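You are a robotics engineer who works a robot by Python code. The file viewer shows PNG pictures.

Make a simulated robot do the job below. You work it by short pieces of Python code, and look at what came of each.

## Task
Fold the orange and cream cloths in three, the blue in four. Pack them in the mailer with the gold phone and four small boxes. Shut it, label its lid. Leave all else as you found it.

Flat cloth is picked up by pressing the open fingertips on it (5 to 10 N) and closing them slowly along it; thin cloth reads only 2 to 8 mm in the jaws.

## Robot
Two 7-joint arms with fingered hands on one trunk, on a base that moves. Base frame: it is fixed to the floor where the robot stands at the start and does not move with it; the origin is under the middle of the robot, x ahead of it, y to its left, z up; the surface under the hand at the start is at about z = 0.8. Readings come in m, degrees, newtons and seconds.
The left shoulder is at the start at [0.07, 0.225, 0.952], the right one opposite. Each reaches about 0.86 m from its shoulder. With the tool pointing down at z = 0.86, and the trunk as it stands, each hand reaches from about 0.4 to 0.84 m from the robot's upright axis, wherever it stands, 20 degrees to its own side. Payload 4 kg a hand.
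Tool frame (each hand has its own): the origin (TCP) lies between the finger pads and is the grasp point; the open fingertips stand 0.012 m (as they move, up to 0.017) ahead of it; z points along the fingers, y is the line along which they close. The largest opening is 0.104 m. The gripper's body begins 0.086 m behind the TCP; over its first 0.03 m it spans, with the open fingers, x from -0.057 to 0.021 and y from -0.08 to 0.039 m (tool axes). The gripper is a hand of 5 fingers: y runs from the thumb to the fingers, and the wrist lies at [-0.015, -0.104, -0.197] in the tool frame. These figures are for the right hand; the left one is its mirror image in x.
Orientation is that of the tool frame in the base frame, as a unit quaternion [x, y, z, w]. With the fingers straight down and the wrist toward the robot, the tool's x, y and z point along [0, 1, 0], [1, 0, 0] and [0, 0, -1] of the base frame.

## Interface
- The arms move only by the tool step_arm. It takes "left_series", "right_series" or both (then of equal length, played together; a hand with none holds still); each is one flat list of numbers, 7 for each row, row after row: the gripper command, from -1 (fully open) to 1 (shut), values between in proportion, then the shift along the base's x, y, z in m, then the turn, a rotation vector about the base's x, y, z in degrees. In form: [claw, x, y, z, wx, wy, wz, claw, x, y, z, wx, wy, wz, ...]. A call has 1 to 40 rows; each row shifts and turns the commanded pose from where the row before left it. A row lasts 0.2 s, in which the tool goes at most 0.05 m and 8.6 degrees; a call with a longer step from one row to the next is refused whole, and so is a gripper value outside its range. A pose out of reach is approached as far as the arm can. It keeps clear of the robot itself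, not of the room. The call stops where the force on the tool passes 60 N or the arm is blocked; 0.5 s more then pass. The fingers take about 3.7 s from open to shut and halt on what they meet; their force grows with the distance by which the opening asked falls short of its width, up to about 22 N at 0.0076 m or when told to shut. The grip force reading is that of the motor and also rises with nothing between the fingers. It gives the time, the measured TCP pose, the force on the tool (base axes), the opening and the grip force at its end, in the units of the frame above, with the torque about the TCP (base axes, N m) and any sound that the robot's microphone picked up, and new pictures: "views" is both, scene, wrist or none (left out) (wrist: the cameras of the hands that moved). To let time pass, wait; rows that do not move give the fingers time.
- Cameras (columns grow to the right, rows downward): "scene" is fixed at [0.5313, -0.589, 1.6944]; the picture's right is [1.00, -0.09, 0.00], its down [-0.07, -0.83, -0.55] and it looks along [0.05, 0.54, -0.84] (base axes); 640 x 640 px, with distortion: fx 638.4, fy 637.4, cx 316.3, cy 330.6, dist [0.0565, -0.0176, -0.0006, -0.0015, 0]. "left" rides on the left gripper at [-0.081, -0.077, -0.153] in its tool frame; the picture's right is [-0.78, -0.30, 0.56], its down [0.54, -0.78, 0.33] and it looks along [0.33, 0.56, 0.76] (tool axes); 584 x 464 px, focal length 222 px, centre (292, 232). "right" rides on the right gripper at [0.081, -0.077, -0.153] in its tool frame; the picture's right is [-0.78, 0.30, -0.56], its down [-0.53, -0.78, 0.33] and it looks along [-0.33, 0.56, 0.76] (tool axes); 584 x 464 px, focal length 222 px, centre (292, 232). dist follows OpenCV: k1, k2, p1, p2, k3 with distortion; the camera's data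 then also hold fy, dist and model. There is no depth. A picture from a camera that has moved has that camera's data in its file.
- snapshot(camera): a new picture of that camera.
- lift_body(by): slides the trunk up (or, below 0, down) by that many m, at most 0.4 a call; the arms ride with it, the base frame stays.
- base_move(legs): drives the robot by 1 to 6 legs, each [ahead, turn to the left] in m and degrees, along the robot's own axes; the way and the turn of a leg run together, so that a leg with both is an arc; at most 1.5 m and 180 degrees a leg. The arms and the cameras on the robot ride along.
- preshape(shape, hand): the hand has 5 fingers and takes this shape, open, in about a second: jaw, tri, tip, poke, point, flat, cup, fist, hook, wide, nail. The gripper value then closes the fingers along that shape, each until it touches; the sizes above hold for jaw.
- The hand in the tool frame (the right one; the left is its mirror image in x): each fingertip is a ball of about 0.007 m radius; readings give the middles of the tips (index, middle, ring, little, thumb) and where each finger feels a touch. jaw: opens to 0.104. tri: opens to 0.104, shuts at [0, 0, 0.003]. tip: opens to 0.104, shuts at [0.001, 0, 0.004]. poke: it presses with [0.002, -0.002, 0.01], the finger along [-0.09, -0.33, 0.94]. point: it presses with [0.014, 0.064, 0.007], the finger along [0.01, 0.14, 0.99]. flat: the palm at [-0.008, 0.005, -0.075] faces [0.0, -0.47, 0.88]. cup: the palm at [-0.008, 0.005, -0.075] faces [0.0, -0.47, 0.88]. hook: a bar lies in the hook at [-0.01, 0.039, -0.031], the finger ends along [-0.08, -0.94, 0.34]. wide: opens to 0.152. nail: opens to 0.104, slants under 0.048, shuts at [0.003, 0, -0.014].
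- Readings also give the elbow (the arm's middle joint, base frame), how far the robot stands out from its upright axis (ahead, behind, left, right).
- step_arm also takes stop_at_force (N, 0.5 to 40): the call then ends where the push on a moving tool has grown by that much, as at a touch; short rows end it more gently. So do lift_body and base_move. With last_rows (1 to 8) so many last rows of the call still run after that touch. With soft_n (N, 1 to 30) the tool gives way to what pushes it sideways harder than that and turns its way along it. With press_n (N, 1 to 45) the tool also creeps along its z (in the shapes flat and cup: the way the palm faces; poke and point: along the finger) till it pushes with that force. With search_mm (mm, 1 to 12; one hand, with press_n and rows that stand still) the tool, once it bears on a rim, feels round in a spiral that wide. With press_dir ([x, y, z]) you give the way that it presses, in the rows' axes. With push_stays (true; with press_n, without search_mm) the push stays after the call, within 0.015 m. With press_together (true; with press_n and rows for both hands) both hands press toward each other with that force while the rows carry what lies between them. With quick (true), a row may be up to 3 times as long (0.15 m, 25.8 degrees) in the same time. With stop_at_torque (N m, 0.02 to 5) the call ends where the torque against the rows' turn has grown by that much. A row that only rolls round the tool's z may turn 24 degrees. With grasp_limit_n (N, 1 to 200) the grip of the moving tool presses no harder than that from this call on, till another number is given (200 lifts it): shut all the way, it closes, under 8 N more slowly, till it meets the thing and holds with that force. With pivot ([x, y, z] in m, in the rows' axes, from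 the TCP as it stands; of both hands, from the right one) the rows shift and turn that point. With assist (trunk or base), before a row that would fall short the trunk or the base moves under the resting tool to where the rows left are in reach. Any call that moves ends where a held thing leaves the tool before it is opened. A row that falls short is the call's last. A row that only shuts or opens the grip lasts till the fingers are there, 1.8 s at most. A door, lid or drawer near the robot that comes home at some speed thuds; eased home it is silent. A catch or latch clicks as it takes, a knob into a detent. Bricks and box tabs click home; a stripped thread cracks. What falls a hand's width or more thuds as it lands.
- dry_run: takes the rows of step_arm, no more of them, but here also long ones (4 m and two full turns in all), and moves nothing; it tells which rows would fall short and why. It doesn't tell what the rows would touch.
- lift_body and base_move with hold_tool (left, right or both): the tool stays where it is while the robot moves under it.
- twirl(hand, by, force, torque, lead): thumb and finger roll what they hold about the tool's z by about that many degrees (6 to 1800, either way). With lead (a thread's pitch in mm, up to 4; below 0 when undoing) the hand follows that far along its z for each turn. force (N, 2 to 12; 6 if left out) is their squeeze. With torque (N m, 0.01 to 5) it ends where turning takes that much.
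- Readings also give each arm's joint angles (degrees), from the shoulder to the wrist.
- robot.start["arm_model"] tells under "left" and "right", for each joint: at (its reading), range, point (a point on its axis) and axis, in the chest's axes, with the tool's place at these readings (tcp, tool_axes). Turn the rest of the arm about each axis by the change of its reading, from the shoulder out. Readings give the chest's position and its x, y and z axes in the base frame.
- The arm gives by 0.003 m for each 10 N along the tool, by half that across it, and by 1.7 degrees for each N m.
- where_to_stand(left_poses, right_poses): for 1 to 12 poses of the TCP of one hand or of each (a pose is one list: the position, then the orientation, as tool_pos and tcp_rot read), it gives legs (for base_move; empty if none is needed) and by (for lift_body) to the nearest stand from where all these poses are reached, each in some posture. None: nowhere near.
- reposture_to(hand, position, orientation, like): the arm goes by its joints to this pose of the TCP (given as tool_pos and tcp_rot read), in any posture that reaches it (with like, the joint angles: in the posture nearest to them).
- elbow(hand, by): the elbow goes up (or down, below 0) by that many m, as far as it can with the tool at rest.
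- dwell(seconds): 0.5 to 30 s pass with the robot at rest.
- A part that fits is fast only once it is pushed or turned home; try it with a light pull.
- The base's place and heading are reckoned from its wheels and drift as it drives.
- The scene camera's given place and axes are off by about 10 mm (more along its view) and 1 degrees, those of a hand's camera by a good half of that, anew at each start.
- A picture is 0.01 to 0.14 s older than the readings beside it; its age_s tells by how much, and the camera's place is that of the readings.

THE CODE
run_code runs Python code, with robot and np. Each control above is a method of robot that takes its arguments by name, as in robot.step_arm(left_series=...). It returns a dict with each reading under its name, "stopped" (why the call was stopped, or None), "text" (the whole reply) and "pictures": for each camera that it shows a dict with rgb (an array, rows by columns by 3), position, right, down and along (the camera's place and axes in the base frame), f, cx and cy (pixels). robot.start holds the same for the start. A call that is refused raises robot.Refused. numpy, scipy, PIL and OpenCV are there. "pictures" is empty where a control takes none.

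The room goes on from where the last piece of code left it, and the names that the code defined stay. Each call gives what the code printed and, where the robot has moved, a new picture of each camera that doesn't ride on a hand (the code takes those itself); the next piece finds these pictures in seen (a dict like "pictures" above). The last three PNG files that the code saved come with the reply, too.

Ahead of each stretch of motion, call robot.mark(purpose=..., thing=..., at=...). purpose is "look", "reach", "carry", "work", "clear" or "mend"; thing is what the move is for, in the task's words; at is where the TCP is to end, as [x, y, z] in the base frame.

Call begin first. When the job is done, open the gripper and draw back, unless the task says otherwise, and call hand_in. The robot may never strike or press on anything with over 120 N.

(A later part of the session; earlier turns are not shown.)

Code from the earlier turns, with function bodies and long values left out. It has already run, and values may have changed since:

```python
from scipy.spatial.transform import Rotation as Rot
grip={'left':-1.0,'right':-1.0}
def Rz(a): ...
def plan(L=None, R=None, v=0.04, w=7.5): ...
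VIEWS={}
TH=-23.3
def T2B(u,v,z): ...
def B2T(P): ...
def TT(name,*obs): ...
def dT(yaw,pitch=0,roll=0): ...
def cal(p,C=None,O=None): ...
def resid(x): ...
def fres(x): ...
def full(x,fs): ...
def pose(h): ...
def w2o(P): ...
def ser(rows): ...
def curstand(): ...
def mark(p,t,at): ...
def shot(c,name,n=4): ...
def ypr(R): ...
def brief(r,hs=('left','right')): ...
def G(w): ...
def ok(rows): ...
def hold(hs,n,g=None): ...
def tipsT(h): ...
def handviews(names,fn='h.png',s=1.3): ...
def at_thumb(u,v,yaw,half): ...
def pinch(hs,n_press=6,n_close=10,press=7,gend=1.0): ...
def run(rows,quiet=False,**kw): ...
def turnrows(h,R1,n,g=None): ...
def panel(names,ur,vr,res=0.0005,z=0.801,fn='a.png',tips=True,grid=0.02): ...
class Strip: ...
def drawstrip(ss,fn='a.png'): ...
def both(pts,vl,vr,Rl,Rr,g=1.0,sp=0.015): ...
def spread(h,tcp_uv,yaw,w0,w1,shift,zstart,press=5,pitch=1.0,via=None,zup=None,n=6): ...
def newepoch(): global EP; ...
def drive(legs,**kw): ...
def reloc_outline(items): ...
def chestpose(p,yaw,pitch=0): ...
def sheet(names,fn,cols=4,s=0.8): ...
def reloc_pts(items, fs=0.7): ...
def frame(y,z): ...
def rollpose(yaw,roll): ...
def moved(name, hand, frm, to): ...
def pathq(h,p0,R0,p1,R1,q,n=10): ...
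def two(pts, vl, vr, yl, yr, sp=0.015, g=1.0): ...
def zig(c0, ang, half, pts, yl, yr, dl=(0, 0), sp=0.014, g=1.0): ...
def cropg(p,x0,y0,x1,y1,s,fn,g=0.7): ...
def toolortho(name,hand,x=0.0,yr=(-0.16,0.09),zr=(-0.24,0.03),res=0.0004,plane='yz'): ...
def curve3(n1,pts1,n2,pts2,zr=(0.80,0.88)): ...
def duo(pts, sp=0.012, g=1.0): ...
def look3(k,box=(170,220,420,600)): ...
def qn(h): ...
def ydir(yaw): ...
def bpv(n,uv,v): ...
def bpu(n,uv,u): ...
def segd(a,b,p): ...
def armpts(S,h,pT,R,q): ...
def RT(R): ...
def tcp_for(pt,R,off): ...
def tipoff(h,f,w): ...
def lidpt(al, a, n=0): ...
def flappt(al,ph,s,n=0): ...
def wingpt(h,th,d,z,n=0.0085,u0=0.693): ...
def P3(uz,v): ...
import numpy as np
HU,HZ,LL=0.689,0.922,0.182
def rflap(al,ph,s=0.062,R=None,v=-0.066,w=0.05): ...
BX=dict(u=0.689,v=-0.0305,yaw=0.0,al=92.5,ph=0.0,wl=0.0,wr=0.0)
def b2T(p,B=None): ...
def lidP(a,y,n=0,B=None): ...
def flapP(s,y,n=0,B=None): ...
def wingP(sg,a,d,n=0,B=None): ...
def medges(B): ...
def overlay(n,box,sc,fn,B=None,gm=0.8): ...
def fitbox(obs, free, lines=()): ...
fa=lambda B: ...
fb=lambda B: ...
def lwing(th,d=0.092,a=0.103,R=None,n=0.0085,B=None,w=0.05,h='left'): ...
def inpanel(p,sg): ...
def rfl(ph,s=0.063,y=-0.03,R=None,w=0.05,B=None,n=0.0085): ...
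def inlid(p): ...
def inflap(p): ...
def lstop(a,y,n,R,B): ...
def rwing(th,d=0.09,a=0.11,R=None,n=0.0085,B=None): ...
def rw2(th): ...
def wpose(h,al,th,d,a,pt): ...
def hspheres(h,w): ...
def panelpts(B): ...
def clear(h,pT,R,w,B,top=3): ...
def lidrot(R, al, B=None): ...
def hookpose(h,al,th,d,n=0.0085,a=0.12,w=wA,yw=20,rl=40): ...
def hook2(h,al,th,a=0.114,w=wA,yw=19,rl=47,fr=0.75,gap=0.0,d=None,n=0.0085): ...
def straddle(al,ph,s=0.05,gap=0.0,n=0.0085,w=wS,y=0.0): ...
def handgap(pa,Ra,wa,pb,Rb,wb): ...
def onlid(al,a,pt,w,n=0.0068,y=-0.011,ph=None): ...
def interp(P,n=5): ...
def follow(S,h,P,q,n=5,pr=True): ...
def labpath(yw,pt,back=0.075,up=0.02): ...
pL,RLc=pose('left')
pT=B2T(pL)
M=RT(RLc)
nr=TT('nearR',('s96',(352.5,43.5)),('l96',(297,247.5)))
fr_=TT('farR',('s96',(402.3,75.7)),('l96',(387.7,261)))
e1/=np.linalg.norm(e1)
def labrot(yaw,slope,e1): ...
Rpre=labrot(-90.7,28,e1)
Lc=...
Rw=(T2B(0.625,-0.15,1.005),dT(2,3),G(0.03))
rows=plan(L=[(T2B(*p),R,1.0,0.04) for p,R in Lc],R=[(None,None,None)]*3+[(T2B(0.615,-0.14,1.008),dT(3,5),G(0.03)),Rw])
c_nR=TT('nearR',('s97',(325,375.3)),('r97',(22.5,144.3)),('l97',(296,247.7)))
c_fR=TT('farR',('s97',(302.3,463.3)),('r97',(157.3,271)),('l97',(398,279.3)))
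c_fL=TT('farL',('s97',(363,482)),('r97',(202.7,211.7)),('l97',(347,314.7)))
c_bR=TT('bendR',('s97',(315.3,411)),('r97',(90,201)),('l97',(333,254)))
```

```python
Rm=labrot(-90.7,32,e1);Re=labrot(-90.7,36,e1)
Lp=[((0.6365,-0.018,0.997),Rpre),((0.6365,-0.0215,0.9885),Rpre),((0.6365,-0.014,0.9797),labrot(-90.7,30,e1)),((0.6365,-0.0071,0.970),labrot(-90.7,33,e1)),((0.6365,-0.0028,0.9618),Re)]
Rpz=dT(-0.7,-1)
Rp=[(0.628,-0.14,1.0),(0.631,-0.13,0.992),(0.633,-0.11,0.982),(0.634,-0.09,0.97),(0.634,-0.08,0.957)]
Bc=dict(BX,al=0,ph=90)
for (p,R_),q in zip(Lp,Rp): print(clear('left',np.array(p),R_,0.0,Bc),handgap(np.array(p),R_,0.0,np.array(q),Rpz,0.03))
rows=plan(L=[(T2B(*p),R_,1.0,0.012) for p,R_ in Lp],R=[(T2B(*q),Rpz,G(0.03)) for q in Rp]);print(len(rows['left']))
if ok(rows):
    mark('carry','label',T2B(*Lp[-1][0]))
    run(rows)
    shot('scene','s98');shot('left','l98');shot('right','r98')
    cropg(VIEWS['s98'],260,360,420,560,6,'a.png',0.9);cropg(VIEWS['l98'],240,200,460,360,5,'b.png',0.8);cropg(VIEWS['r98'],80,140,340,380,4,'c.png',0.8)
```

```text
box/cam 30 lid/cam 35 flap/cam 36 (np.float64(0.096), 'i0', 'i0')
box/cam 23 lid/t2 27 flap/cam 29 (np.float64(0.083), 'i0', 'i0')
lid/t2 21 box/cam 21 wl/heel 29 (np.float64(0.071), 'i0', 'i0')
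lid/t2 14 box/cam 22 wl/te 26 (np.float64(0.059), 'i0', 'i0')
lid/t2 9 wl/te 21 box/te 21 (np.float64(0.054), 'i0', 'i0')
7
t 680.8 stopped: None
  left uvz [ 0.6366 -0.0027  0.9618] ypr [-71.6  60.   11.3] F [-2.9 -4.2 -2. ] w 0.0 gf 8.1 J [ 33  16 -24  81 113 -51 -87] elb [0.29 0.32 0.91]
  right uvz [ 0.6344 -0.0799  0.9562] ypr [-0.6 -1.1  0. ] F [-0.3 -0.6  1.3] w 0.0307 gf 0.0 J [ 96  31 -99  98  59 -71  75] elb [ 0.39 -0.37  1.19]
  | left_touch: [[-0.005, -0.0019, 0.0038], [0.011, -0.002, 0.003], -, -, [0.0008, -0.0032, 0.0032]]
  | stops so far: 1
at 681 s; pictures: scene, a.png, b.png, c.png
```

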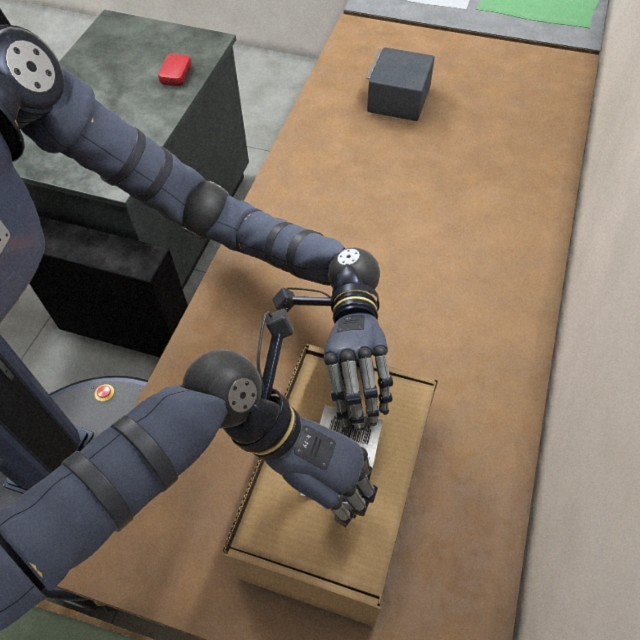

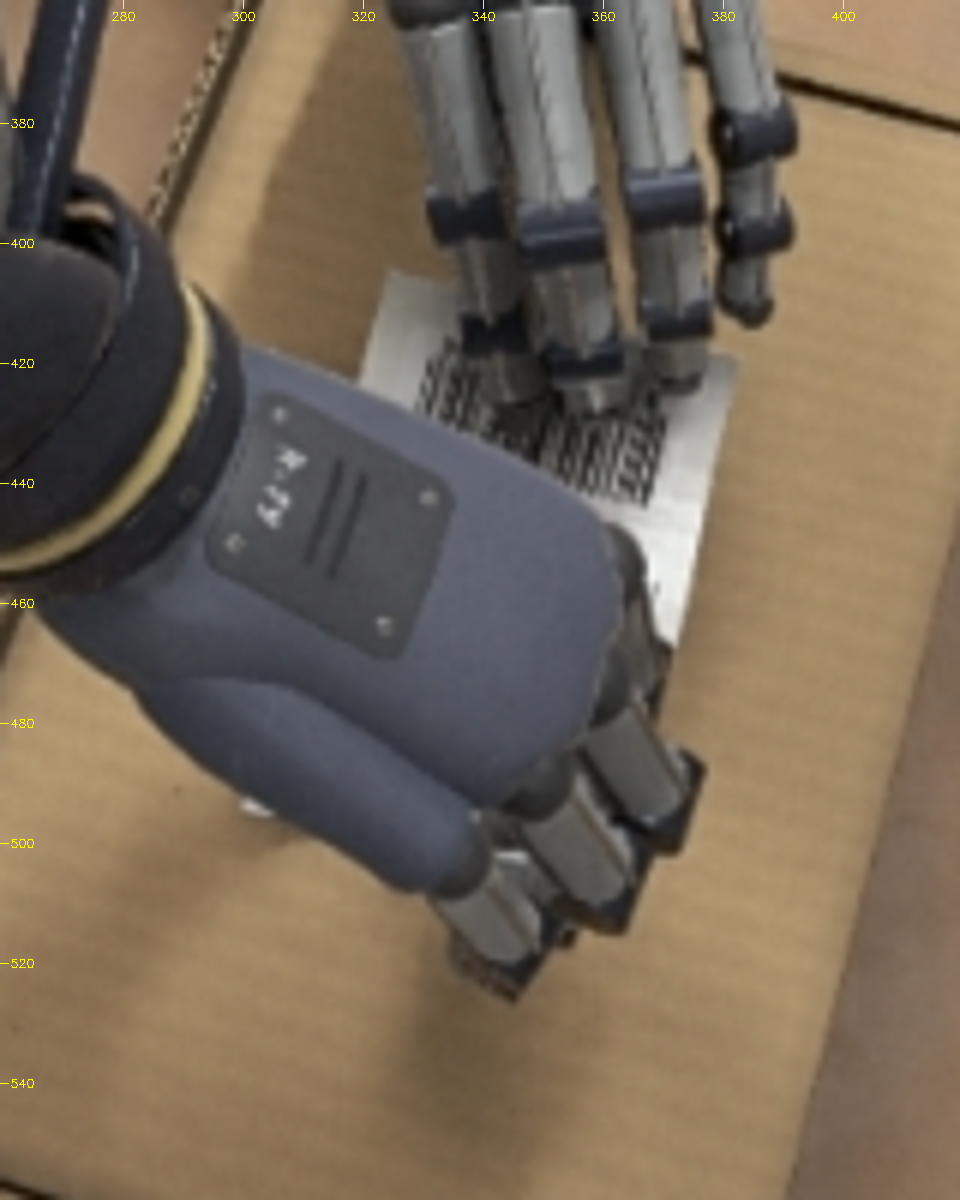

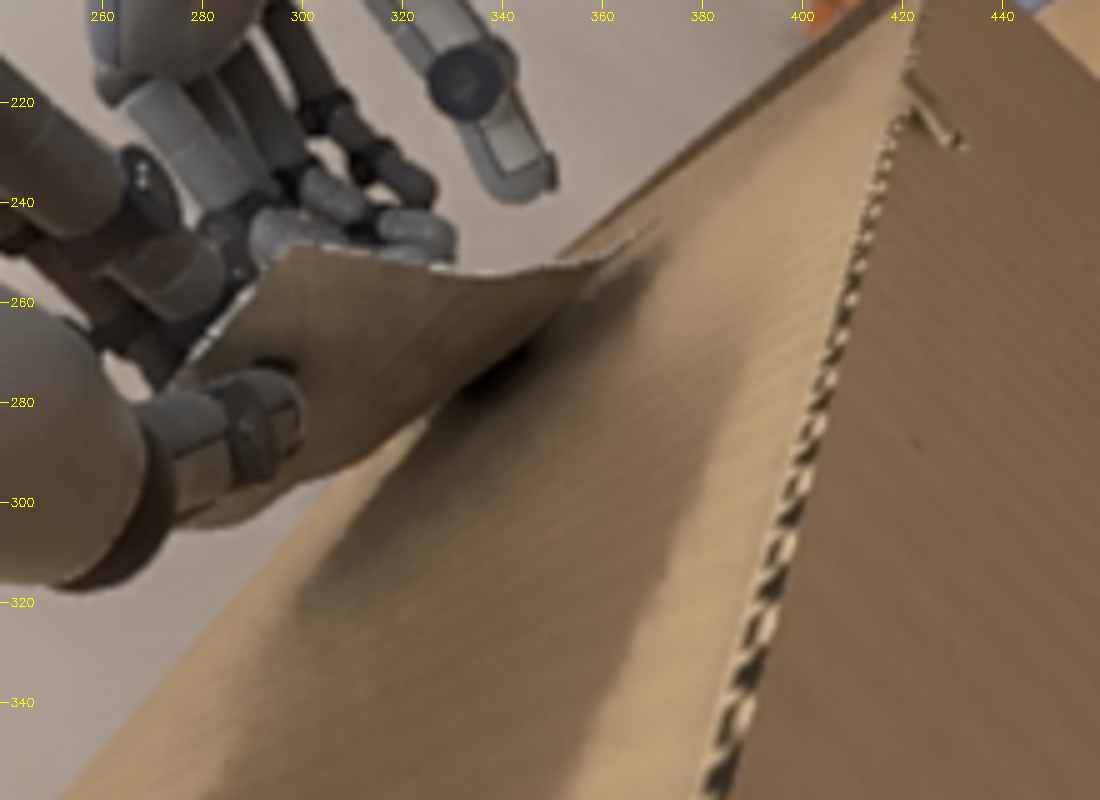

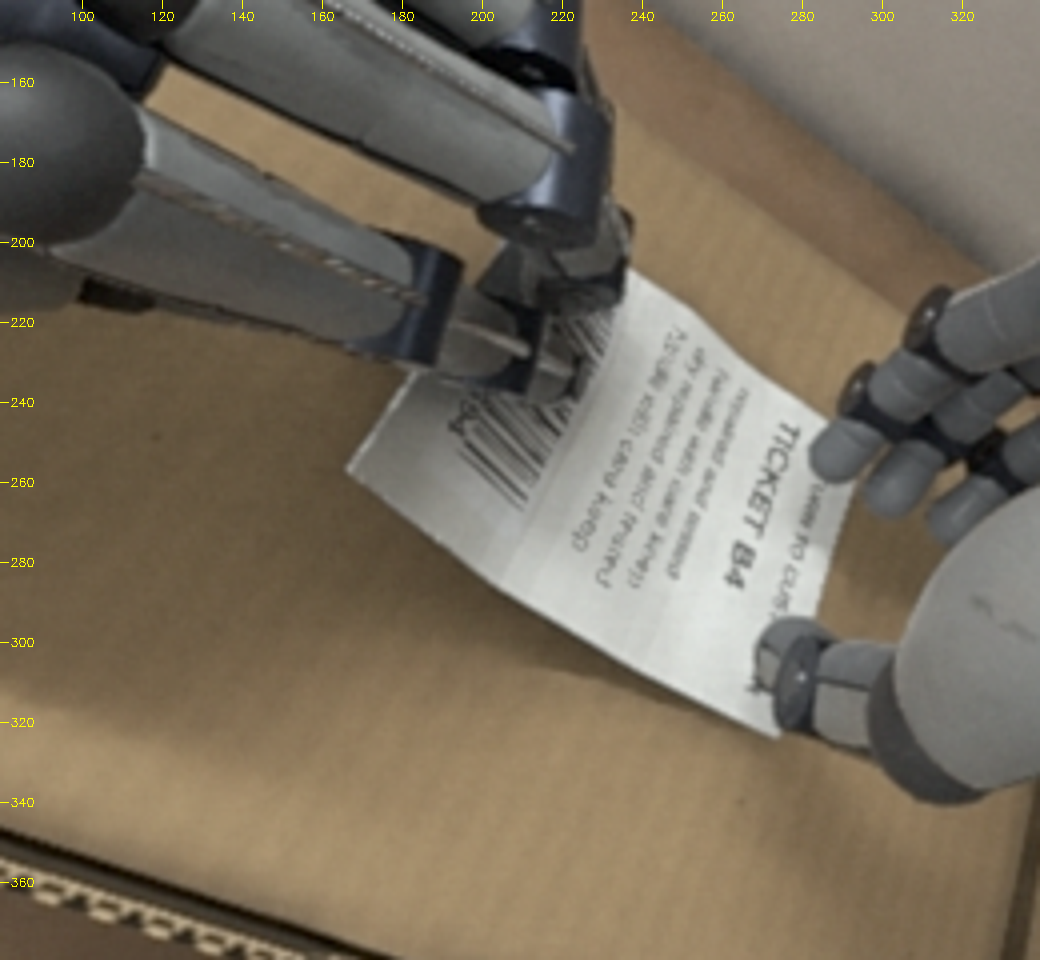

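```python
print(pose('left'), pose('right'))
print(tipsT('left')); print(tipsT('right'))
print(grip)
shot('scene','s99'); shot('left','l99'); shot('right','r99')
```

```text
(array([ 0.5836, -0.2543,  0.9618]), Rotation.from_matrix(array([[ 0.9771, -0.2114,  0.024 ],
                            [-0.0831, -0.4831, -0.8716],
                            [ 0.1958,  0.8497, -0.4896]]))) (array([ 0.5511, -0.3243,  0.9562]), Rotation.from_matrix(array([[ 0.4058,  0.9138, -0.017 ],
                            [ 0.914 , -0.4057,  0.0082],
                            [ 0.0006, -0.0189, -0.9998]])))
[[ 0.6334 -0.0091  0.9623]
 [ 0.6477 -0.0032  0.9651]
 [ 0.662   0.0067  0.9684]
 [ 0.6724  0.0183  0.9777]
 [ 0.6379 -0.0011  0.9538]]
[[ 0.6562 -0.0742  0.9522]
 [ 0.6556 -0.0905  0.9521]
 [ 0.6575 -0.1076  0.9552]
 [ 0.6593 -0.1222  0.9676]
 [ 0.6112 -0.0801  0.9535]]
{'left': 1.0, 'right': 0.423076923076923}
at 681 s; pictures: none, as the robot has not moved
```

```python
cropg(VIEWS['s99'],0,0,640,640,1.5,'a.png',0.8)
cropg(VIEWS['l99'],0,0,584,464,1.6,'b.png',0.8)
cropg(VIEWS['r99'],0,0,584,464,1.6,'c.png',0.8)
```

```text
Traceback (most recent call last):
  File "code278", line 1, in <module>
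    cropg(VIEWS['s99'],0,0,640,640,1.5,'a.png',0.8)
    ~~~~~^^^^^^^^^^^^^^^^^^^^^^^^^^^^^^^^^^^^^^^^^^
  File "code138", line 2, in cropg
    q=dict(p);q['rgb']=(255*(np.clip(p['rgb'],0,255)/255)**g).astype(np.uint8);crop(q,x0,y0,x1,y1,s,fn)
                                                                               ~~~~^^^^^^^^^^^^^^^^^^^^
  File "code2", line 60, in crop
    im=np.array(Image.fromarray(p['rgb'][y0:y1,x0:x1]).resize(((x1-x0)*s,(y1-y0)*s),Image.BICUBIC))
                ~~~~~~~~~~~~~~~~~~~~~~~~~~~~~~~~~~~~~~~~~~~~~^^^^^^^^^^^^^^^^^^^^^^^^^^^^^^^^^^^^^
TypeError: 'float' object cannot be interpreted as an integer
at 681 s; pictures: none, as the robot has not moved
```

```python
cropg(VIEWS['s99'],0,0,640,640,2,'a.png',0.8)
cropg(VIEWS['l99'],0,0,584,464,2,'b.png',0.8)
cropg(VIEWS['r99'],0,0,584,464,2,'c.png',0.8)
```

```text
at 681 s; pictures: a.png, b.png, c.png
```

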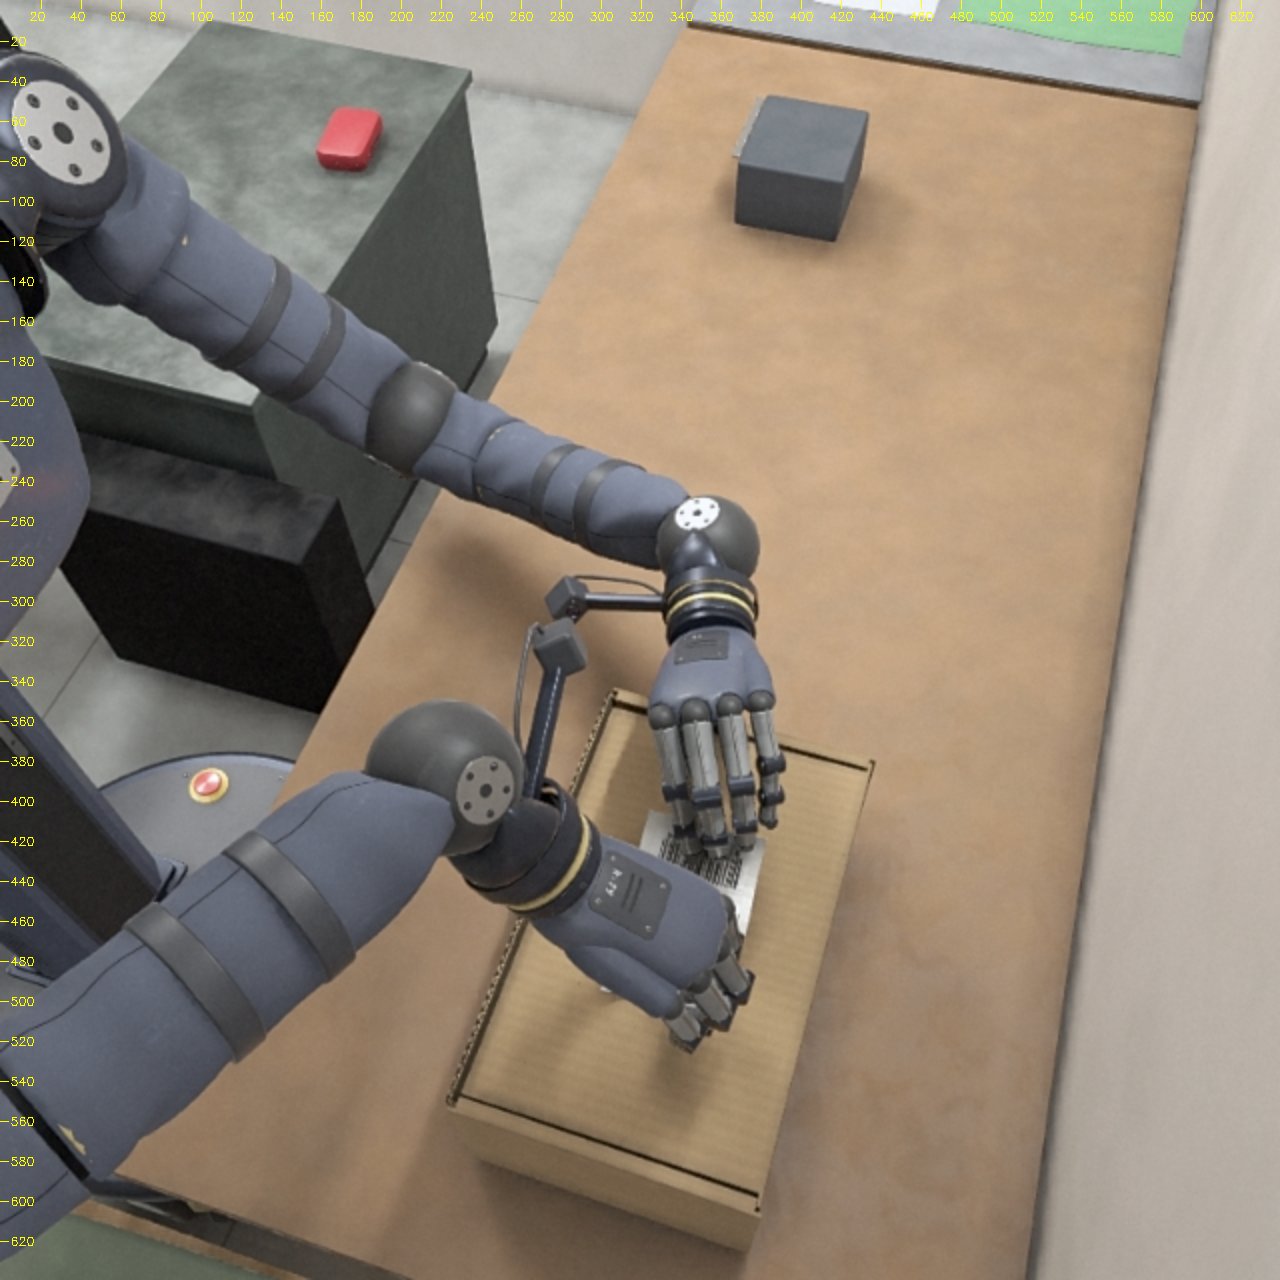

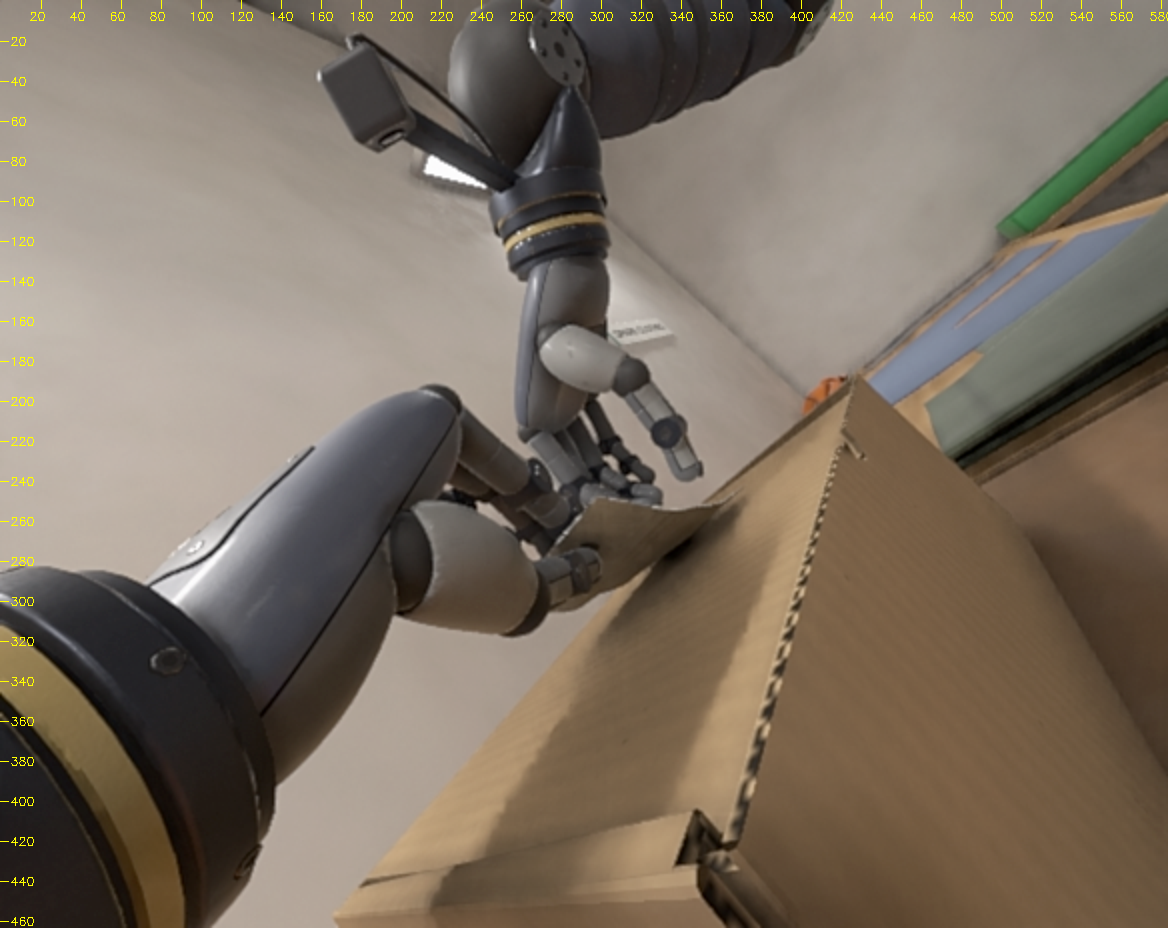

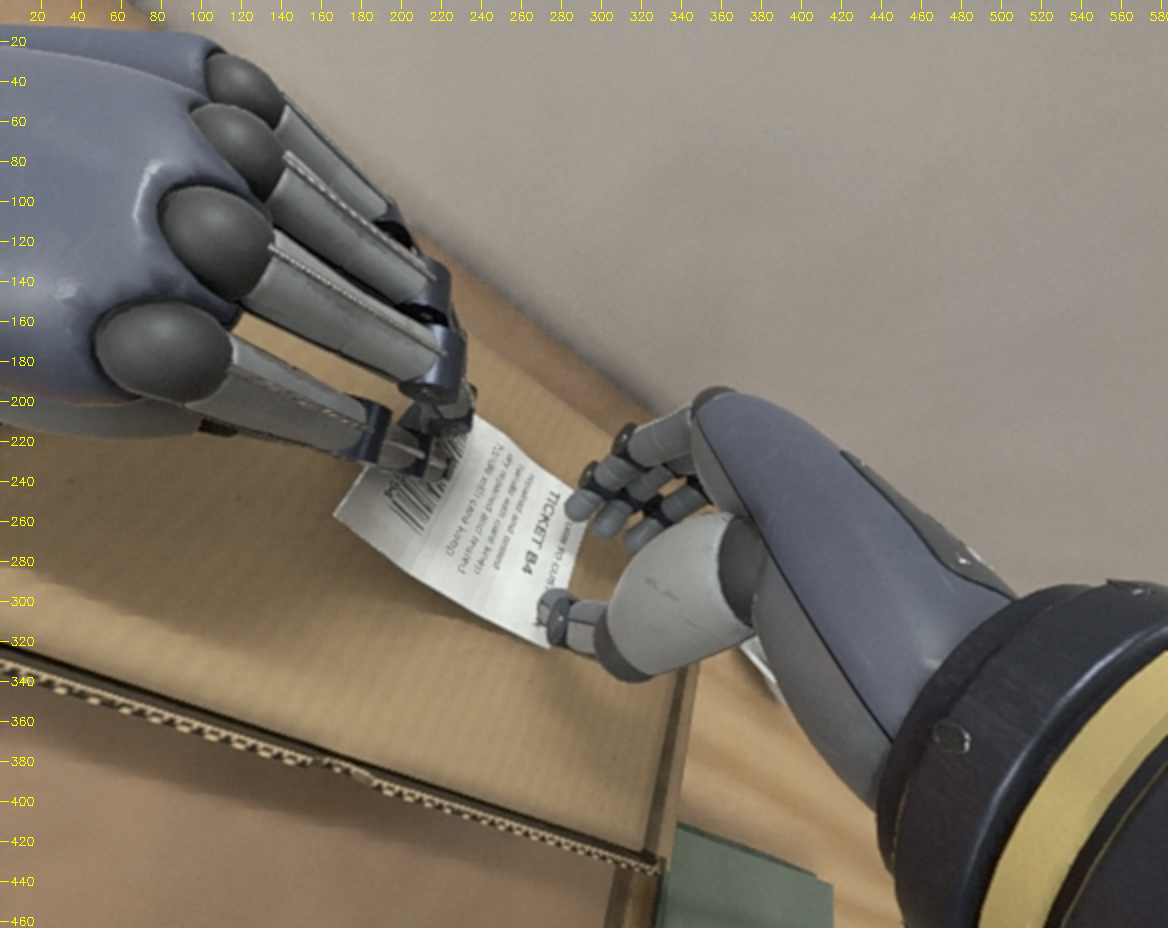

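```python
mark('work','label on the lid',T2B(0.634,-0.078,0.931))
rows=plan(R=[(T2B(0.634,-0.078,0.940),dT(-0.7,-1),None,0.008),(T2B(0.634,-0.078,0.930),None,None,0.0025)])
r=run(rows,stop_at_force=6)
print(B2T(pose('right')[0]), r.get('right_force'), r.get('left_force'))
print(r['text'][:1500])
shot('scene','s100'); shot('left','l100'); shot('right','r100')
cropg(VIEWS['l100'],150,130,450,400,3,'b.png',0.8)
cropg(VIEWS['r100'],100,130,400,400,3,'c.png',0.8)
```

```text
t 682.9 stopped: stopped in row 7 (right hand): the force on the tool changed by as much as was asked; the commanded pose now lies on the row's line, as far along as the tool got
  right uvz [ 0.6348 -0.078   0.9361] ypr [-0.6 -1.1  0.2] F [-0.1  0.2  1.5] w 0.0314 gf 0.0 J [ 93  30 -99  98  57 -70  76] elb [ 0.39 -0.37  1.18]
  | left_touch: [[-0.0045, -0.0017, 0.004], [0.0106, -0.0017, 0.0027], -, -, [0.0001, -0.0029, 0.0028]]
  | right_touch: [[0.0103, 0.0227, 0.0118], -, -, -, -]
  | stops so far: 1
  | stopped in row 7 (right hand): the force on the tool changed by as much as was asked; the commanded pose now lies on the row's line, as far along as the tool got
[ 0.6348 -0.078   0.9361] None None
clock: 682.9
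left_tool_pos: [0.5939, -0.2446, 0.9619]
left_tcp_rot: [0.86, -0.071, 0.071, 0.501]
left_ft_force: [-4.7, -2.2, -0.2]
left_torque: [-0.07, -0.04, 0.64]
left_gripper_width: 0.0
left_grip_force: 8.1
left_shape: jaw
left_fingertips: [[-0.0049, 0.0038, 0.0036], [0.0108, 0.003, 0.0028], [0.0278, 0.0006, -0.0014], [0.0429, 0.0023, -0.0113], [0.0001, -0.0077, 0.0031]]
left_touch: [[-0.0045, -0.0017, 0.004], [0.0106, -0.0017, 0.0027], -, -, [0.0001, -0.0029, 0.0028]]
left_joint angles: [32.8, 15.9, -24.4, 81.2, 112.8, -50.6, -86.7]
left_elbow: [0.392, 0.179, 0.906]
right_tool_pos: [0.5646, -0.3142, 0.9361]
right_tcp_rot: [0.829, 0.558, -0.004, -0.009]
right_ft_force: [0.0, 0.2, 1.5]
right_torque: [-0.24, -0.01, 0.08]
right_gripper_width: 0.0314
right_grip_force: 0.0
right_shape: jaw
right_fingertips: [[0.0059, 0.0218, 0.0036], [-0.0104, 0.0214, 0.0037], [-0.0275, 0.0234, 0.0005], [-0.042, 0.0252, -0.0119], [-0.0005, -0.0231, 0.0031]]
right_touch: [[0.0103, 0.0227, 0.0118], -, -, -, -]
right_joint angles: [93.2, 30.5, -99.3, 97.8, 56.6, -70.0, 75.9]
right_elbow: [0.234, -0.493, 1.178]
right joints allow a turn about the tool's z of: [130.0, -140.0]
trunk travel left (down, up): [-0.66, 0.28]
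robot x, y, heading: [0.0363, -0.0073, -22.1]
stands out: [0.66, 0.27, 0.38, 0.44]
chest position: [0.0372, -0.0085, 1.1649]
chest axes: [[0.927, -0.3751, 0.0001], [0.3751, 0.927, 0.0], [-0.0001, 0.0001, 1.0]]
stops so far: 1
stopped in row 7 (right hand): the force on the tool change
at 683 s; pictures: scene, b.png, c.png
```

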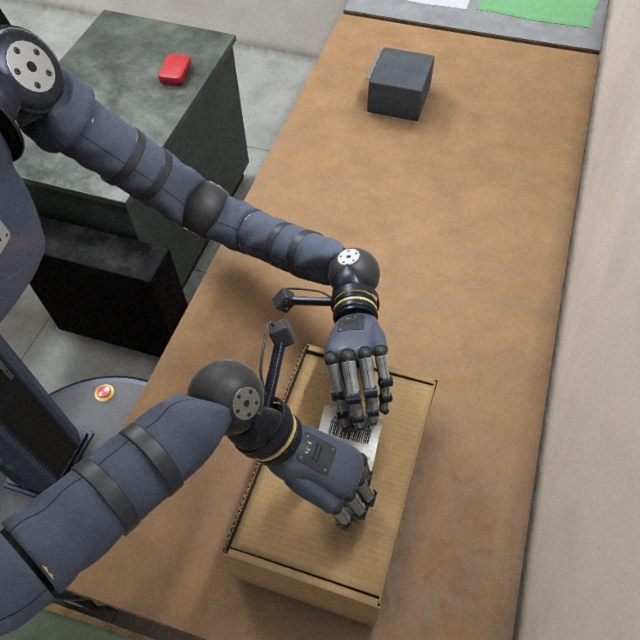

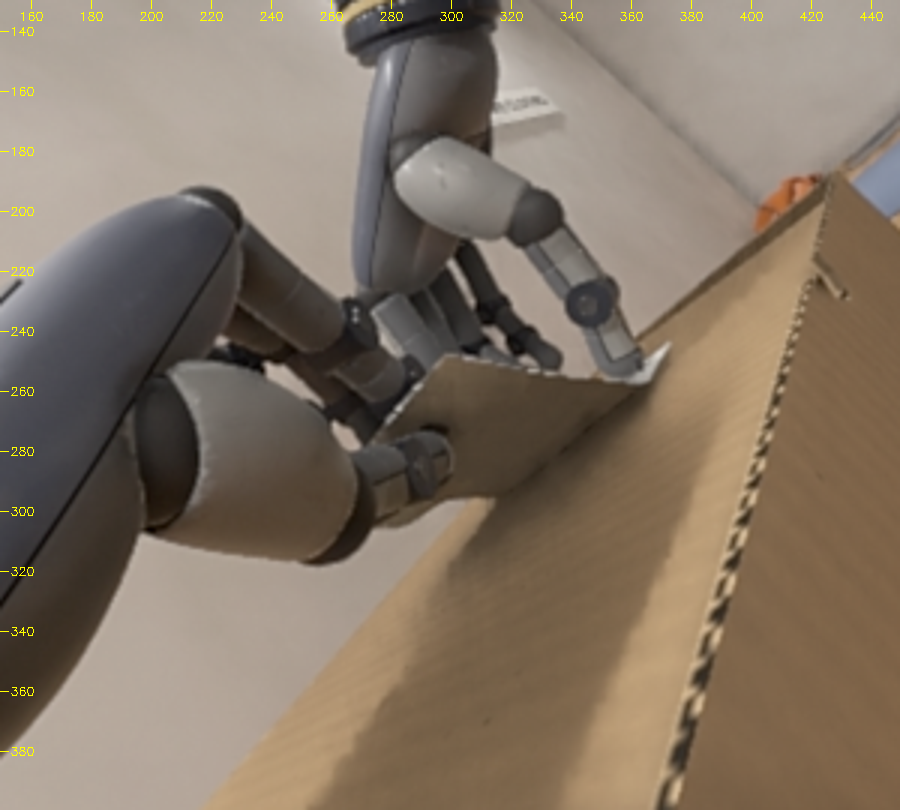

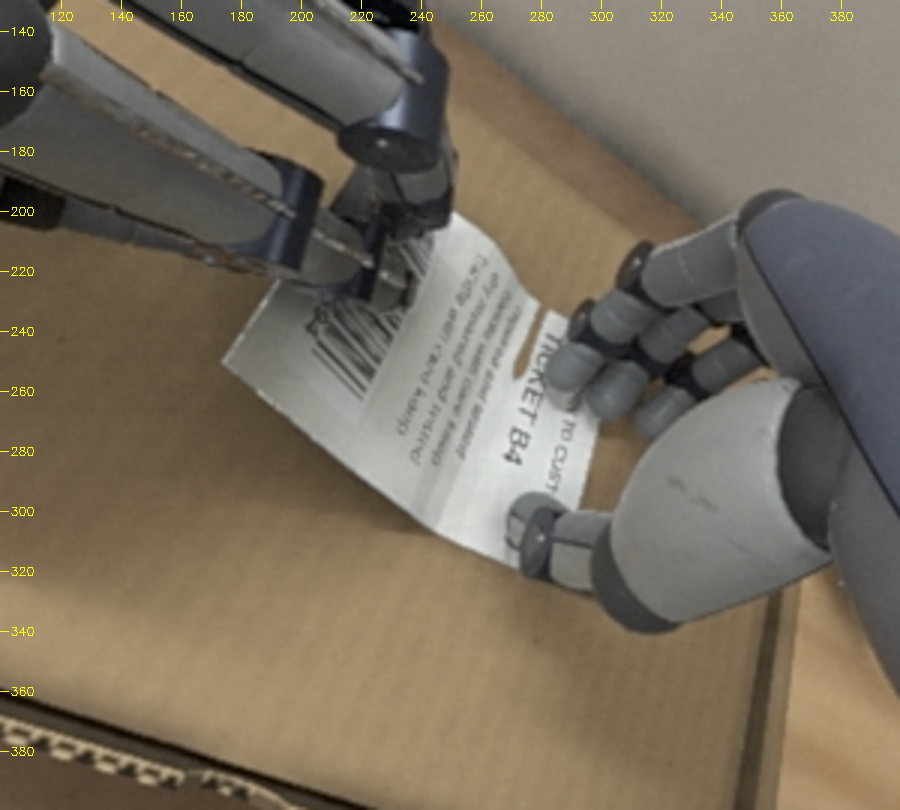

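```python
pl,Rl=pose('left'); plT=B2T(pl)
L=[(T2B(plT[0],plT[1]+0.002,plT[2]),None,1.0,0.002),
   (T2B(plT[0],plT[1]+0.003,plT[2]+0.003),None,G(0.02),0.0032),
   (T2B(plT[0]-0.004,plT[1]+0.040,plT[2]+0.014),None,G(0.024),0.010),
   (T2B(0.60,0.11,1.01),None,G(0.04),0.03),
   (T2B(0.50,0.25,1.05),dT(-35,50,5),-1,0.04)]
pr=T2B(0.6345,-0.078,0.9330)
R=[(pr,None,None,0.0016),(pr,None,None),(pr,None,None),(pr,None,None),(pr,None,None)]
rows=plan(L=L,R=R)
print(len(rows['left']))
for a,b in zip(rows['left'],rows['right']): print(np.round(a,4),np.round(b,4))
print(ok(rows))
```

```text
16
[1.     0.0004 0.0009 0.     0.     0.     0.    ] [ 0.4231 -0.0002  0.0001 -0.0015  0.      0.      0.    ]
[1.     0.0004 0.0009 0.     0.     0.     0.    ] [ 0.4231 -0.0002  0.0001 -0.0015  0.      0.      0.    ]
[0.6154 0.0004 0.0009 0.003  0.     0.     0.    ] [0.4231 0.     0.     0.     0.     0.     0.    ]
[0.5962 0.0027 0.0089 0.0028 0.     0.     0.    ] [0.4231 0.     0.     0.     0.     0.     0.    ]
[0.5769 0.0027 0.0089 0.0028 0.     0.     0.    ] [0.4231 0.     0.     0.     0.     0.     0.    ]
[0.5577 0.0027 0.0089 0.0028 0.     0.     0.    ] [0.4231 0.     0.     0.     0.     0.     0.    ]
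[0.5385 0.0027 0.0089 0.0028 0.     0.     0.    ] [0.4231 0.     0.     0.     0.     0.     0.    ]
[ 0.4359 -0.0004  0.0265  0.0114  0.      0.      0.    ] [0.4231 0.     0.     0.     0.     0.     0.    ]
[ 0.3333 -0.0004  0.0265  0.0114  0.      0.      0.    ] [0.4231 0.     0.     0.     0.     0.     0.    ]
[ 0.2308 -0.0004  0.0265  0.0114  0.      0.      0.    ] [0.4231 0.     0.     0.     0.     0.     0.    ]
[ 0.0256 -0.0061  0.028   0.0067  1.4193  1.4073  6.3   ] [0.4231 0.     0.     0.     0.     0.     0.    ]
[-0.1795 -0.0061  0.028   0.0067  1.4193  1.4073  6.3   ] [0.4231 0.     0.     0.     0.     0.     0.    ]
[-0.3846 -0.0061  0.028   0.0067  1.4193  1.4073  6.3   ] [0.4231 0.     0.     0.     0.     0.     0.    ]
[-0.5897 -0.0061  0.028   0.0067  1.4193  1.4073  6.3   ] [0.4231 0.     0.     0.     0.     0.     0.    ]
[-0.7949 -0.0061  0.028   0.0067  1.4193  1.4073  6.3   ] [0.4231 0.     0.     0.     0.     0.     0.    ]
[-1.     -0.0061  0.028   0.0067  1.4193  1.4073  6.3   ] [0.4231 0.     0.     0.     0.     0.     0.    ]
True
at 683 s; pictures: scene
```

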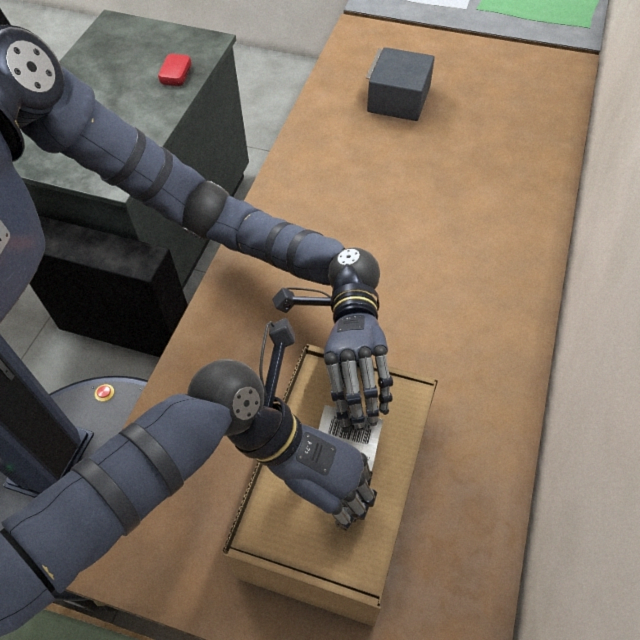

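```python
L=[(T2B(plT[0],plT[1]+0.002,plT[2]),None,1.0,0.0011),
   (T2B(plT[0],plT[1]+0.002,plT[2]+0.0005),None,G(0.02),0.002),
   (T2B(plT[0],plT[1]+0.005,plT[2]+0.003),None,G(0.02),0.0014),
   (T2B(plT[0]-0.004,plT[1]+0.040,plT[2]+0.014),None,G(0.024),0.010),
   (T2B(0.60,0.11,1.01),None,G(0.04),0.03)]
rows=plan(L=L,R=R)
print(len(rows['left']),ok(rows))
mark('clear','label (left hand lets go, right holds it down)',T2B(0.60,0.11,1.01))
r=run(rows)
shot('scene','s101'); shot('left','l101'); shot('right','r101')
cropg(VIEWS['l101'],200,130,500,400,3,'b.png',0.8)
cropg(VIEWS['r101'],100,130,400,400,3,'c.png',0.8)
```

```text
13 True
t 687.4 stopped: None
  left uvz [0.6004 0.1094 1.01  ] ypr [-71.5  60.2  11.1] F [-4.6 -3.8 -0.3] w 0.0379 gf 0.0 J [ 28  30 -15  93 120 -56 -79] elb [0.26 0.4  0.92]
  right uvz [ 0.6337 -0.0771  0.936 ] ypr [-0.5 -0.7  0.4] F [-0.7  0.3  6. ] w 0.0312 gf 0.0 J [ 93  31 -99  98  56 -70  76] elb [ 0.39 -0.37  1.18]
  | right_touch: [[0.0096, 0.0226, 0.0128], -, -, -, -]
  | stops so far: 1
at 687 s; pictures: scene, b.png, c.png
```

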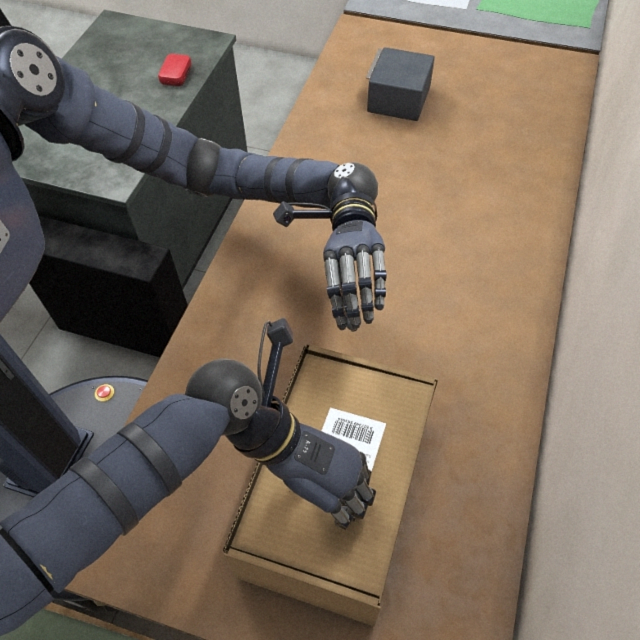

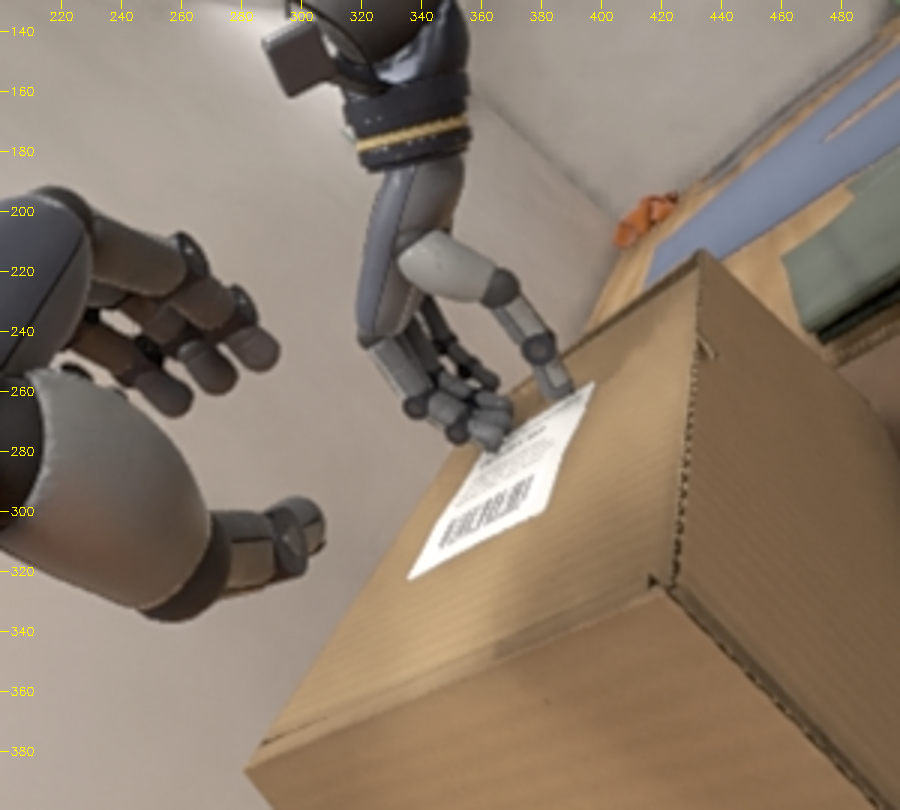

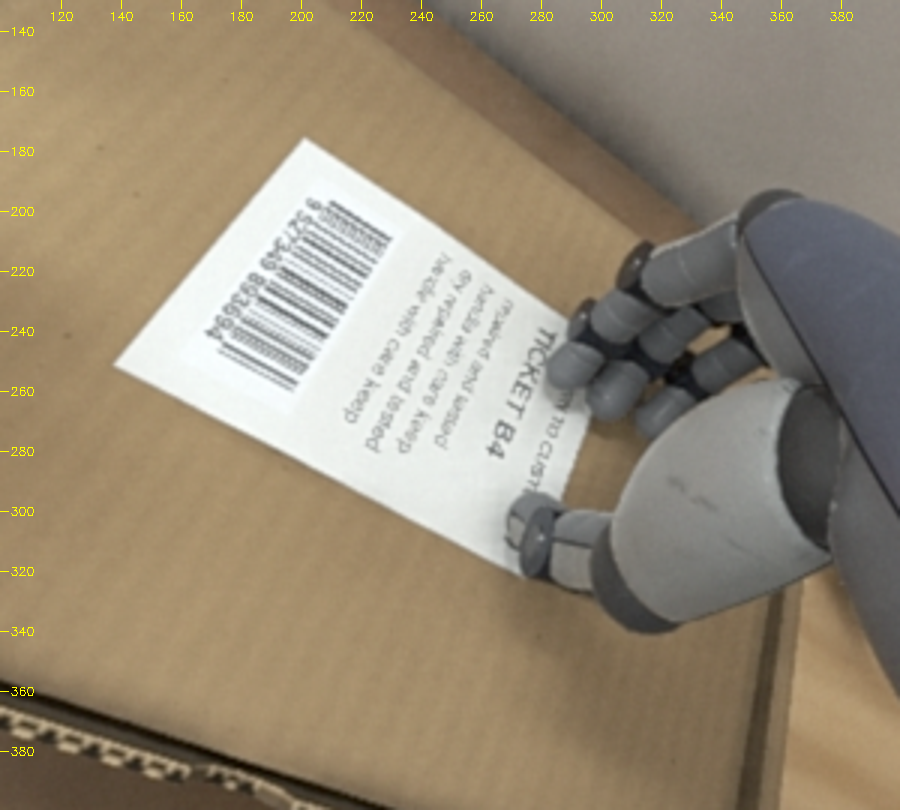

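```python
mark('work','label: smooth it on along its length',T2B(0.634,0.004,0.934))
# pose() is the measured pose; rows shift the commanded one (z 0.933)
def relrows(h,steps):
    out=[]
    for du,dv,dz,dp in steps:
        d=T2B(du,dv,dz)-T2B(0,0,0)
        ax=T2B(0,-1,0)-T2B(0,0,0)   # positive pitch: fingers swing forward/up
        out.append((d,ax*dp))
    return out
# build through plan so that frames are handled in the same way
p0,R0=pose('right'); p0T=B2T(p0)
rows=plan(R=[(T2B(p0T[0],p0T[1]+0.013,p0T[2]),dT(-0.6,0.9,0.4),None,0.0045)])
print(np.round(rows['right'],4))
r=run(rows)
shot('scene','s102'); shot('left','l102'); shot('right','r102')
a=VIEWS['l101']['rgb'].astype(float);b=VIEWS['l102']['rgb'].astype(float)
im=np.stack([a.mean(2),b.mean(2),b.mean(2)],2)
q=dict(VIEWS['l102']);q['rgb']=im.astype(np.uint8)
cropg(q,260,180,480,400,4,'b.png',0.8)
cropg(VIEWS['r102'],100,130,400,400,3,'c.png',0.8)
```

```text
[[ 0.4231  0.0017  0.004   0.     -0.2056 -0.5029 -0.0213]
 [ 0.4231  0.0017  0.004   0.     -0.2056 -0.5029 -0.0213]
 [ 0.4231  0.0017  0.004   0.     -0.2056 -0.5029 -0.0213]]
t 688.3 stopped: None
  right uvz [ 0.6341 -0.0659  0.9359] ypr [-1.   0.8  0.2] F [-0.5 -2.9  4.9] w 0.0302 gf 0.1 J [ 93  29 -99  98  54 -71  79] elb [ 0.4  -0.36  1.18]
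  | right_touch: [[0.009, 0.0231, 0.0126], -, -, -, -]
  | stops so far: 1
at 688 s; pictures: scene, b.png, c.png
```

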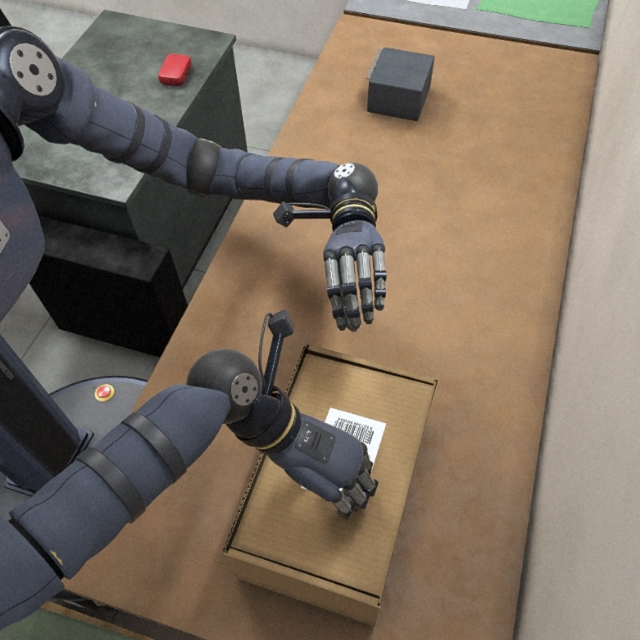

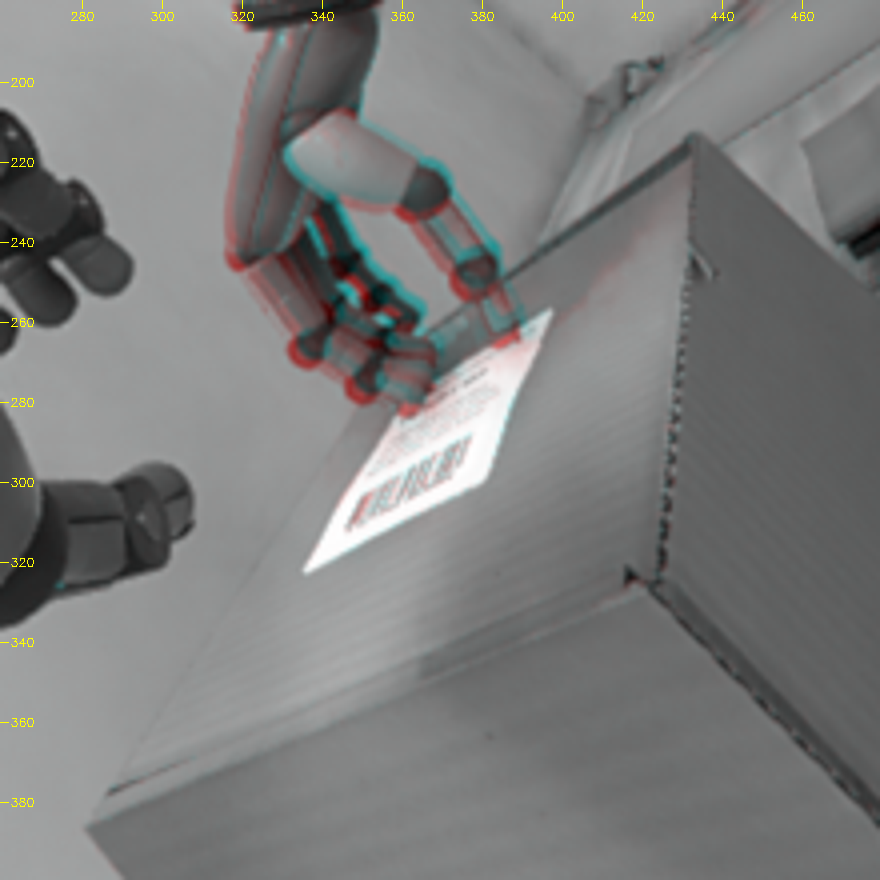

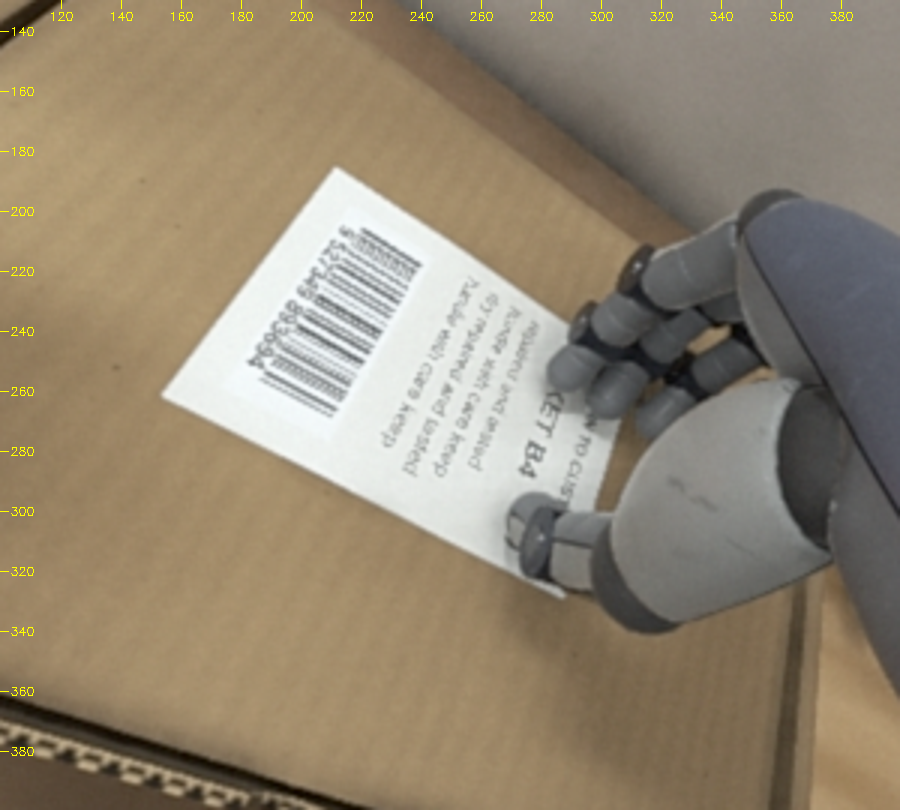

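```python
p0,R0=pose('right'); p0T=B2T(p0)
rows=plan(R=[(T2B(p0T[0],p0T[1]+0.016,p0T[2]-0.0007),dT(-0.8,2.4,0.2),None,0.008),(T2B(p0T[0]+0.0005,0.005,p0T[2]-0.0007),None,None,0.009)])
print(len(rows['right']),ok(rows))
r=run(rows)
shot('scene','s103'); shot('left','l103'); shot('right','r103')
a=VIEWS['l101']['rgb'].astype(float);b=VIEWS['l103']['rgb'].astype(float)
im=np.stack([a.mean(2),b.mean(2),b.mean(2)],2)
q=dict(VIEWS['l103']);q['rgb']=im.astype(np.uint8)
cropg(q,260,180,480,400,4,'b.png',0.8)
cropg(VIEWS['r103'],130,130,430,400,3,'c.png',0.8)
print(tipsT('right'))
```

```text
10 True
t 690.8 stopped: None
  right uvz [0.6335 0.0047 0.9354] ypr [-0.6  2.1 -0. ] F [-0.3 -3.1  7. ] w 0.0286 gf 0.1 J [ 93  18 -99  93  53 -74  83] elb [ 0.42 -0.3   1.17]
  | right_touch: [-, -, -, -, [0.0007, -0.0261, 0.0123]]
  | stops so far: 1
[[ 0.657   0.0101  0.9318]
 [ 0.6549 -0.006   0.9325]
 [ 0.6566 -0.0231  0.9357]
 [ 0.6578 -0.0376  0.9482]
 [ 0.6117  0.0022  0.9315]]
at 691 s; pictures: scene, b.png, c.png
```

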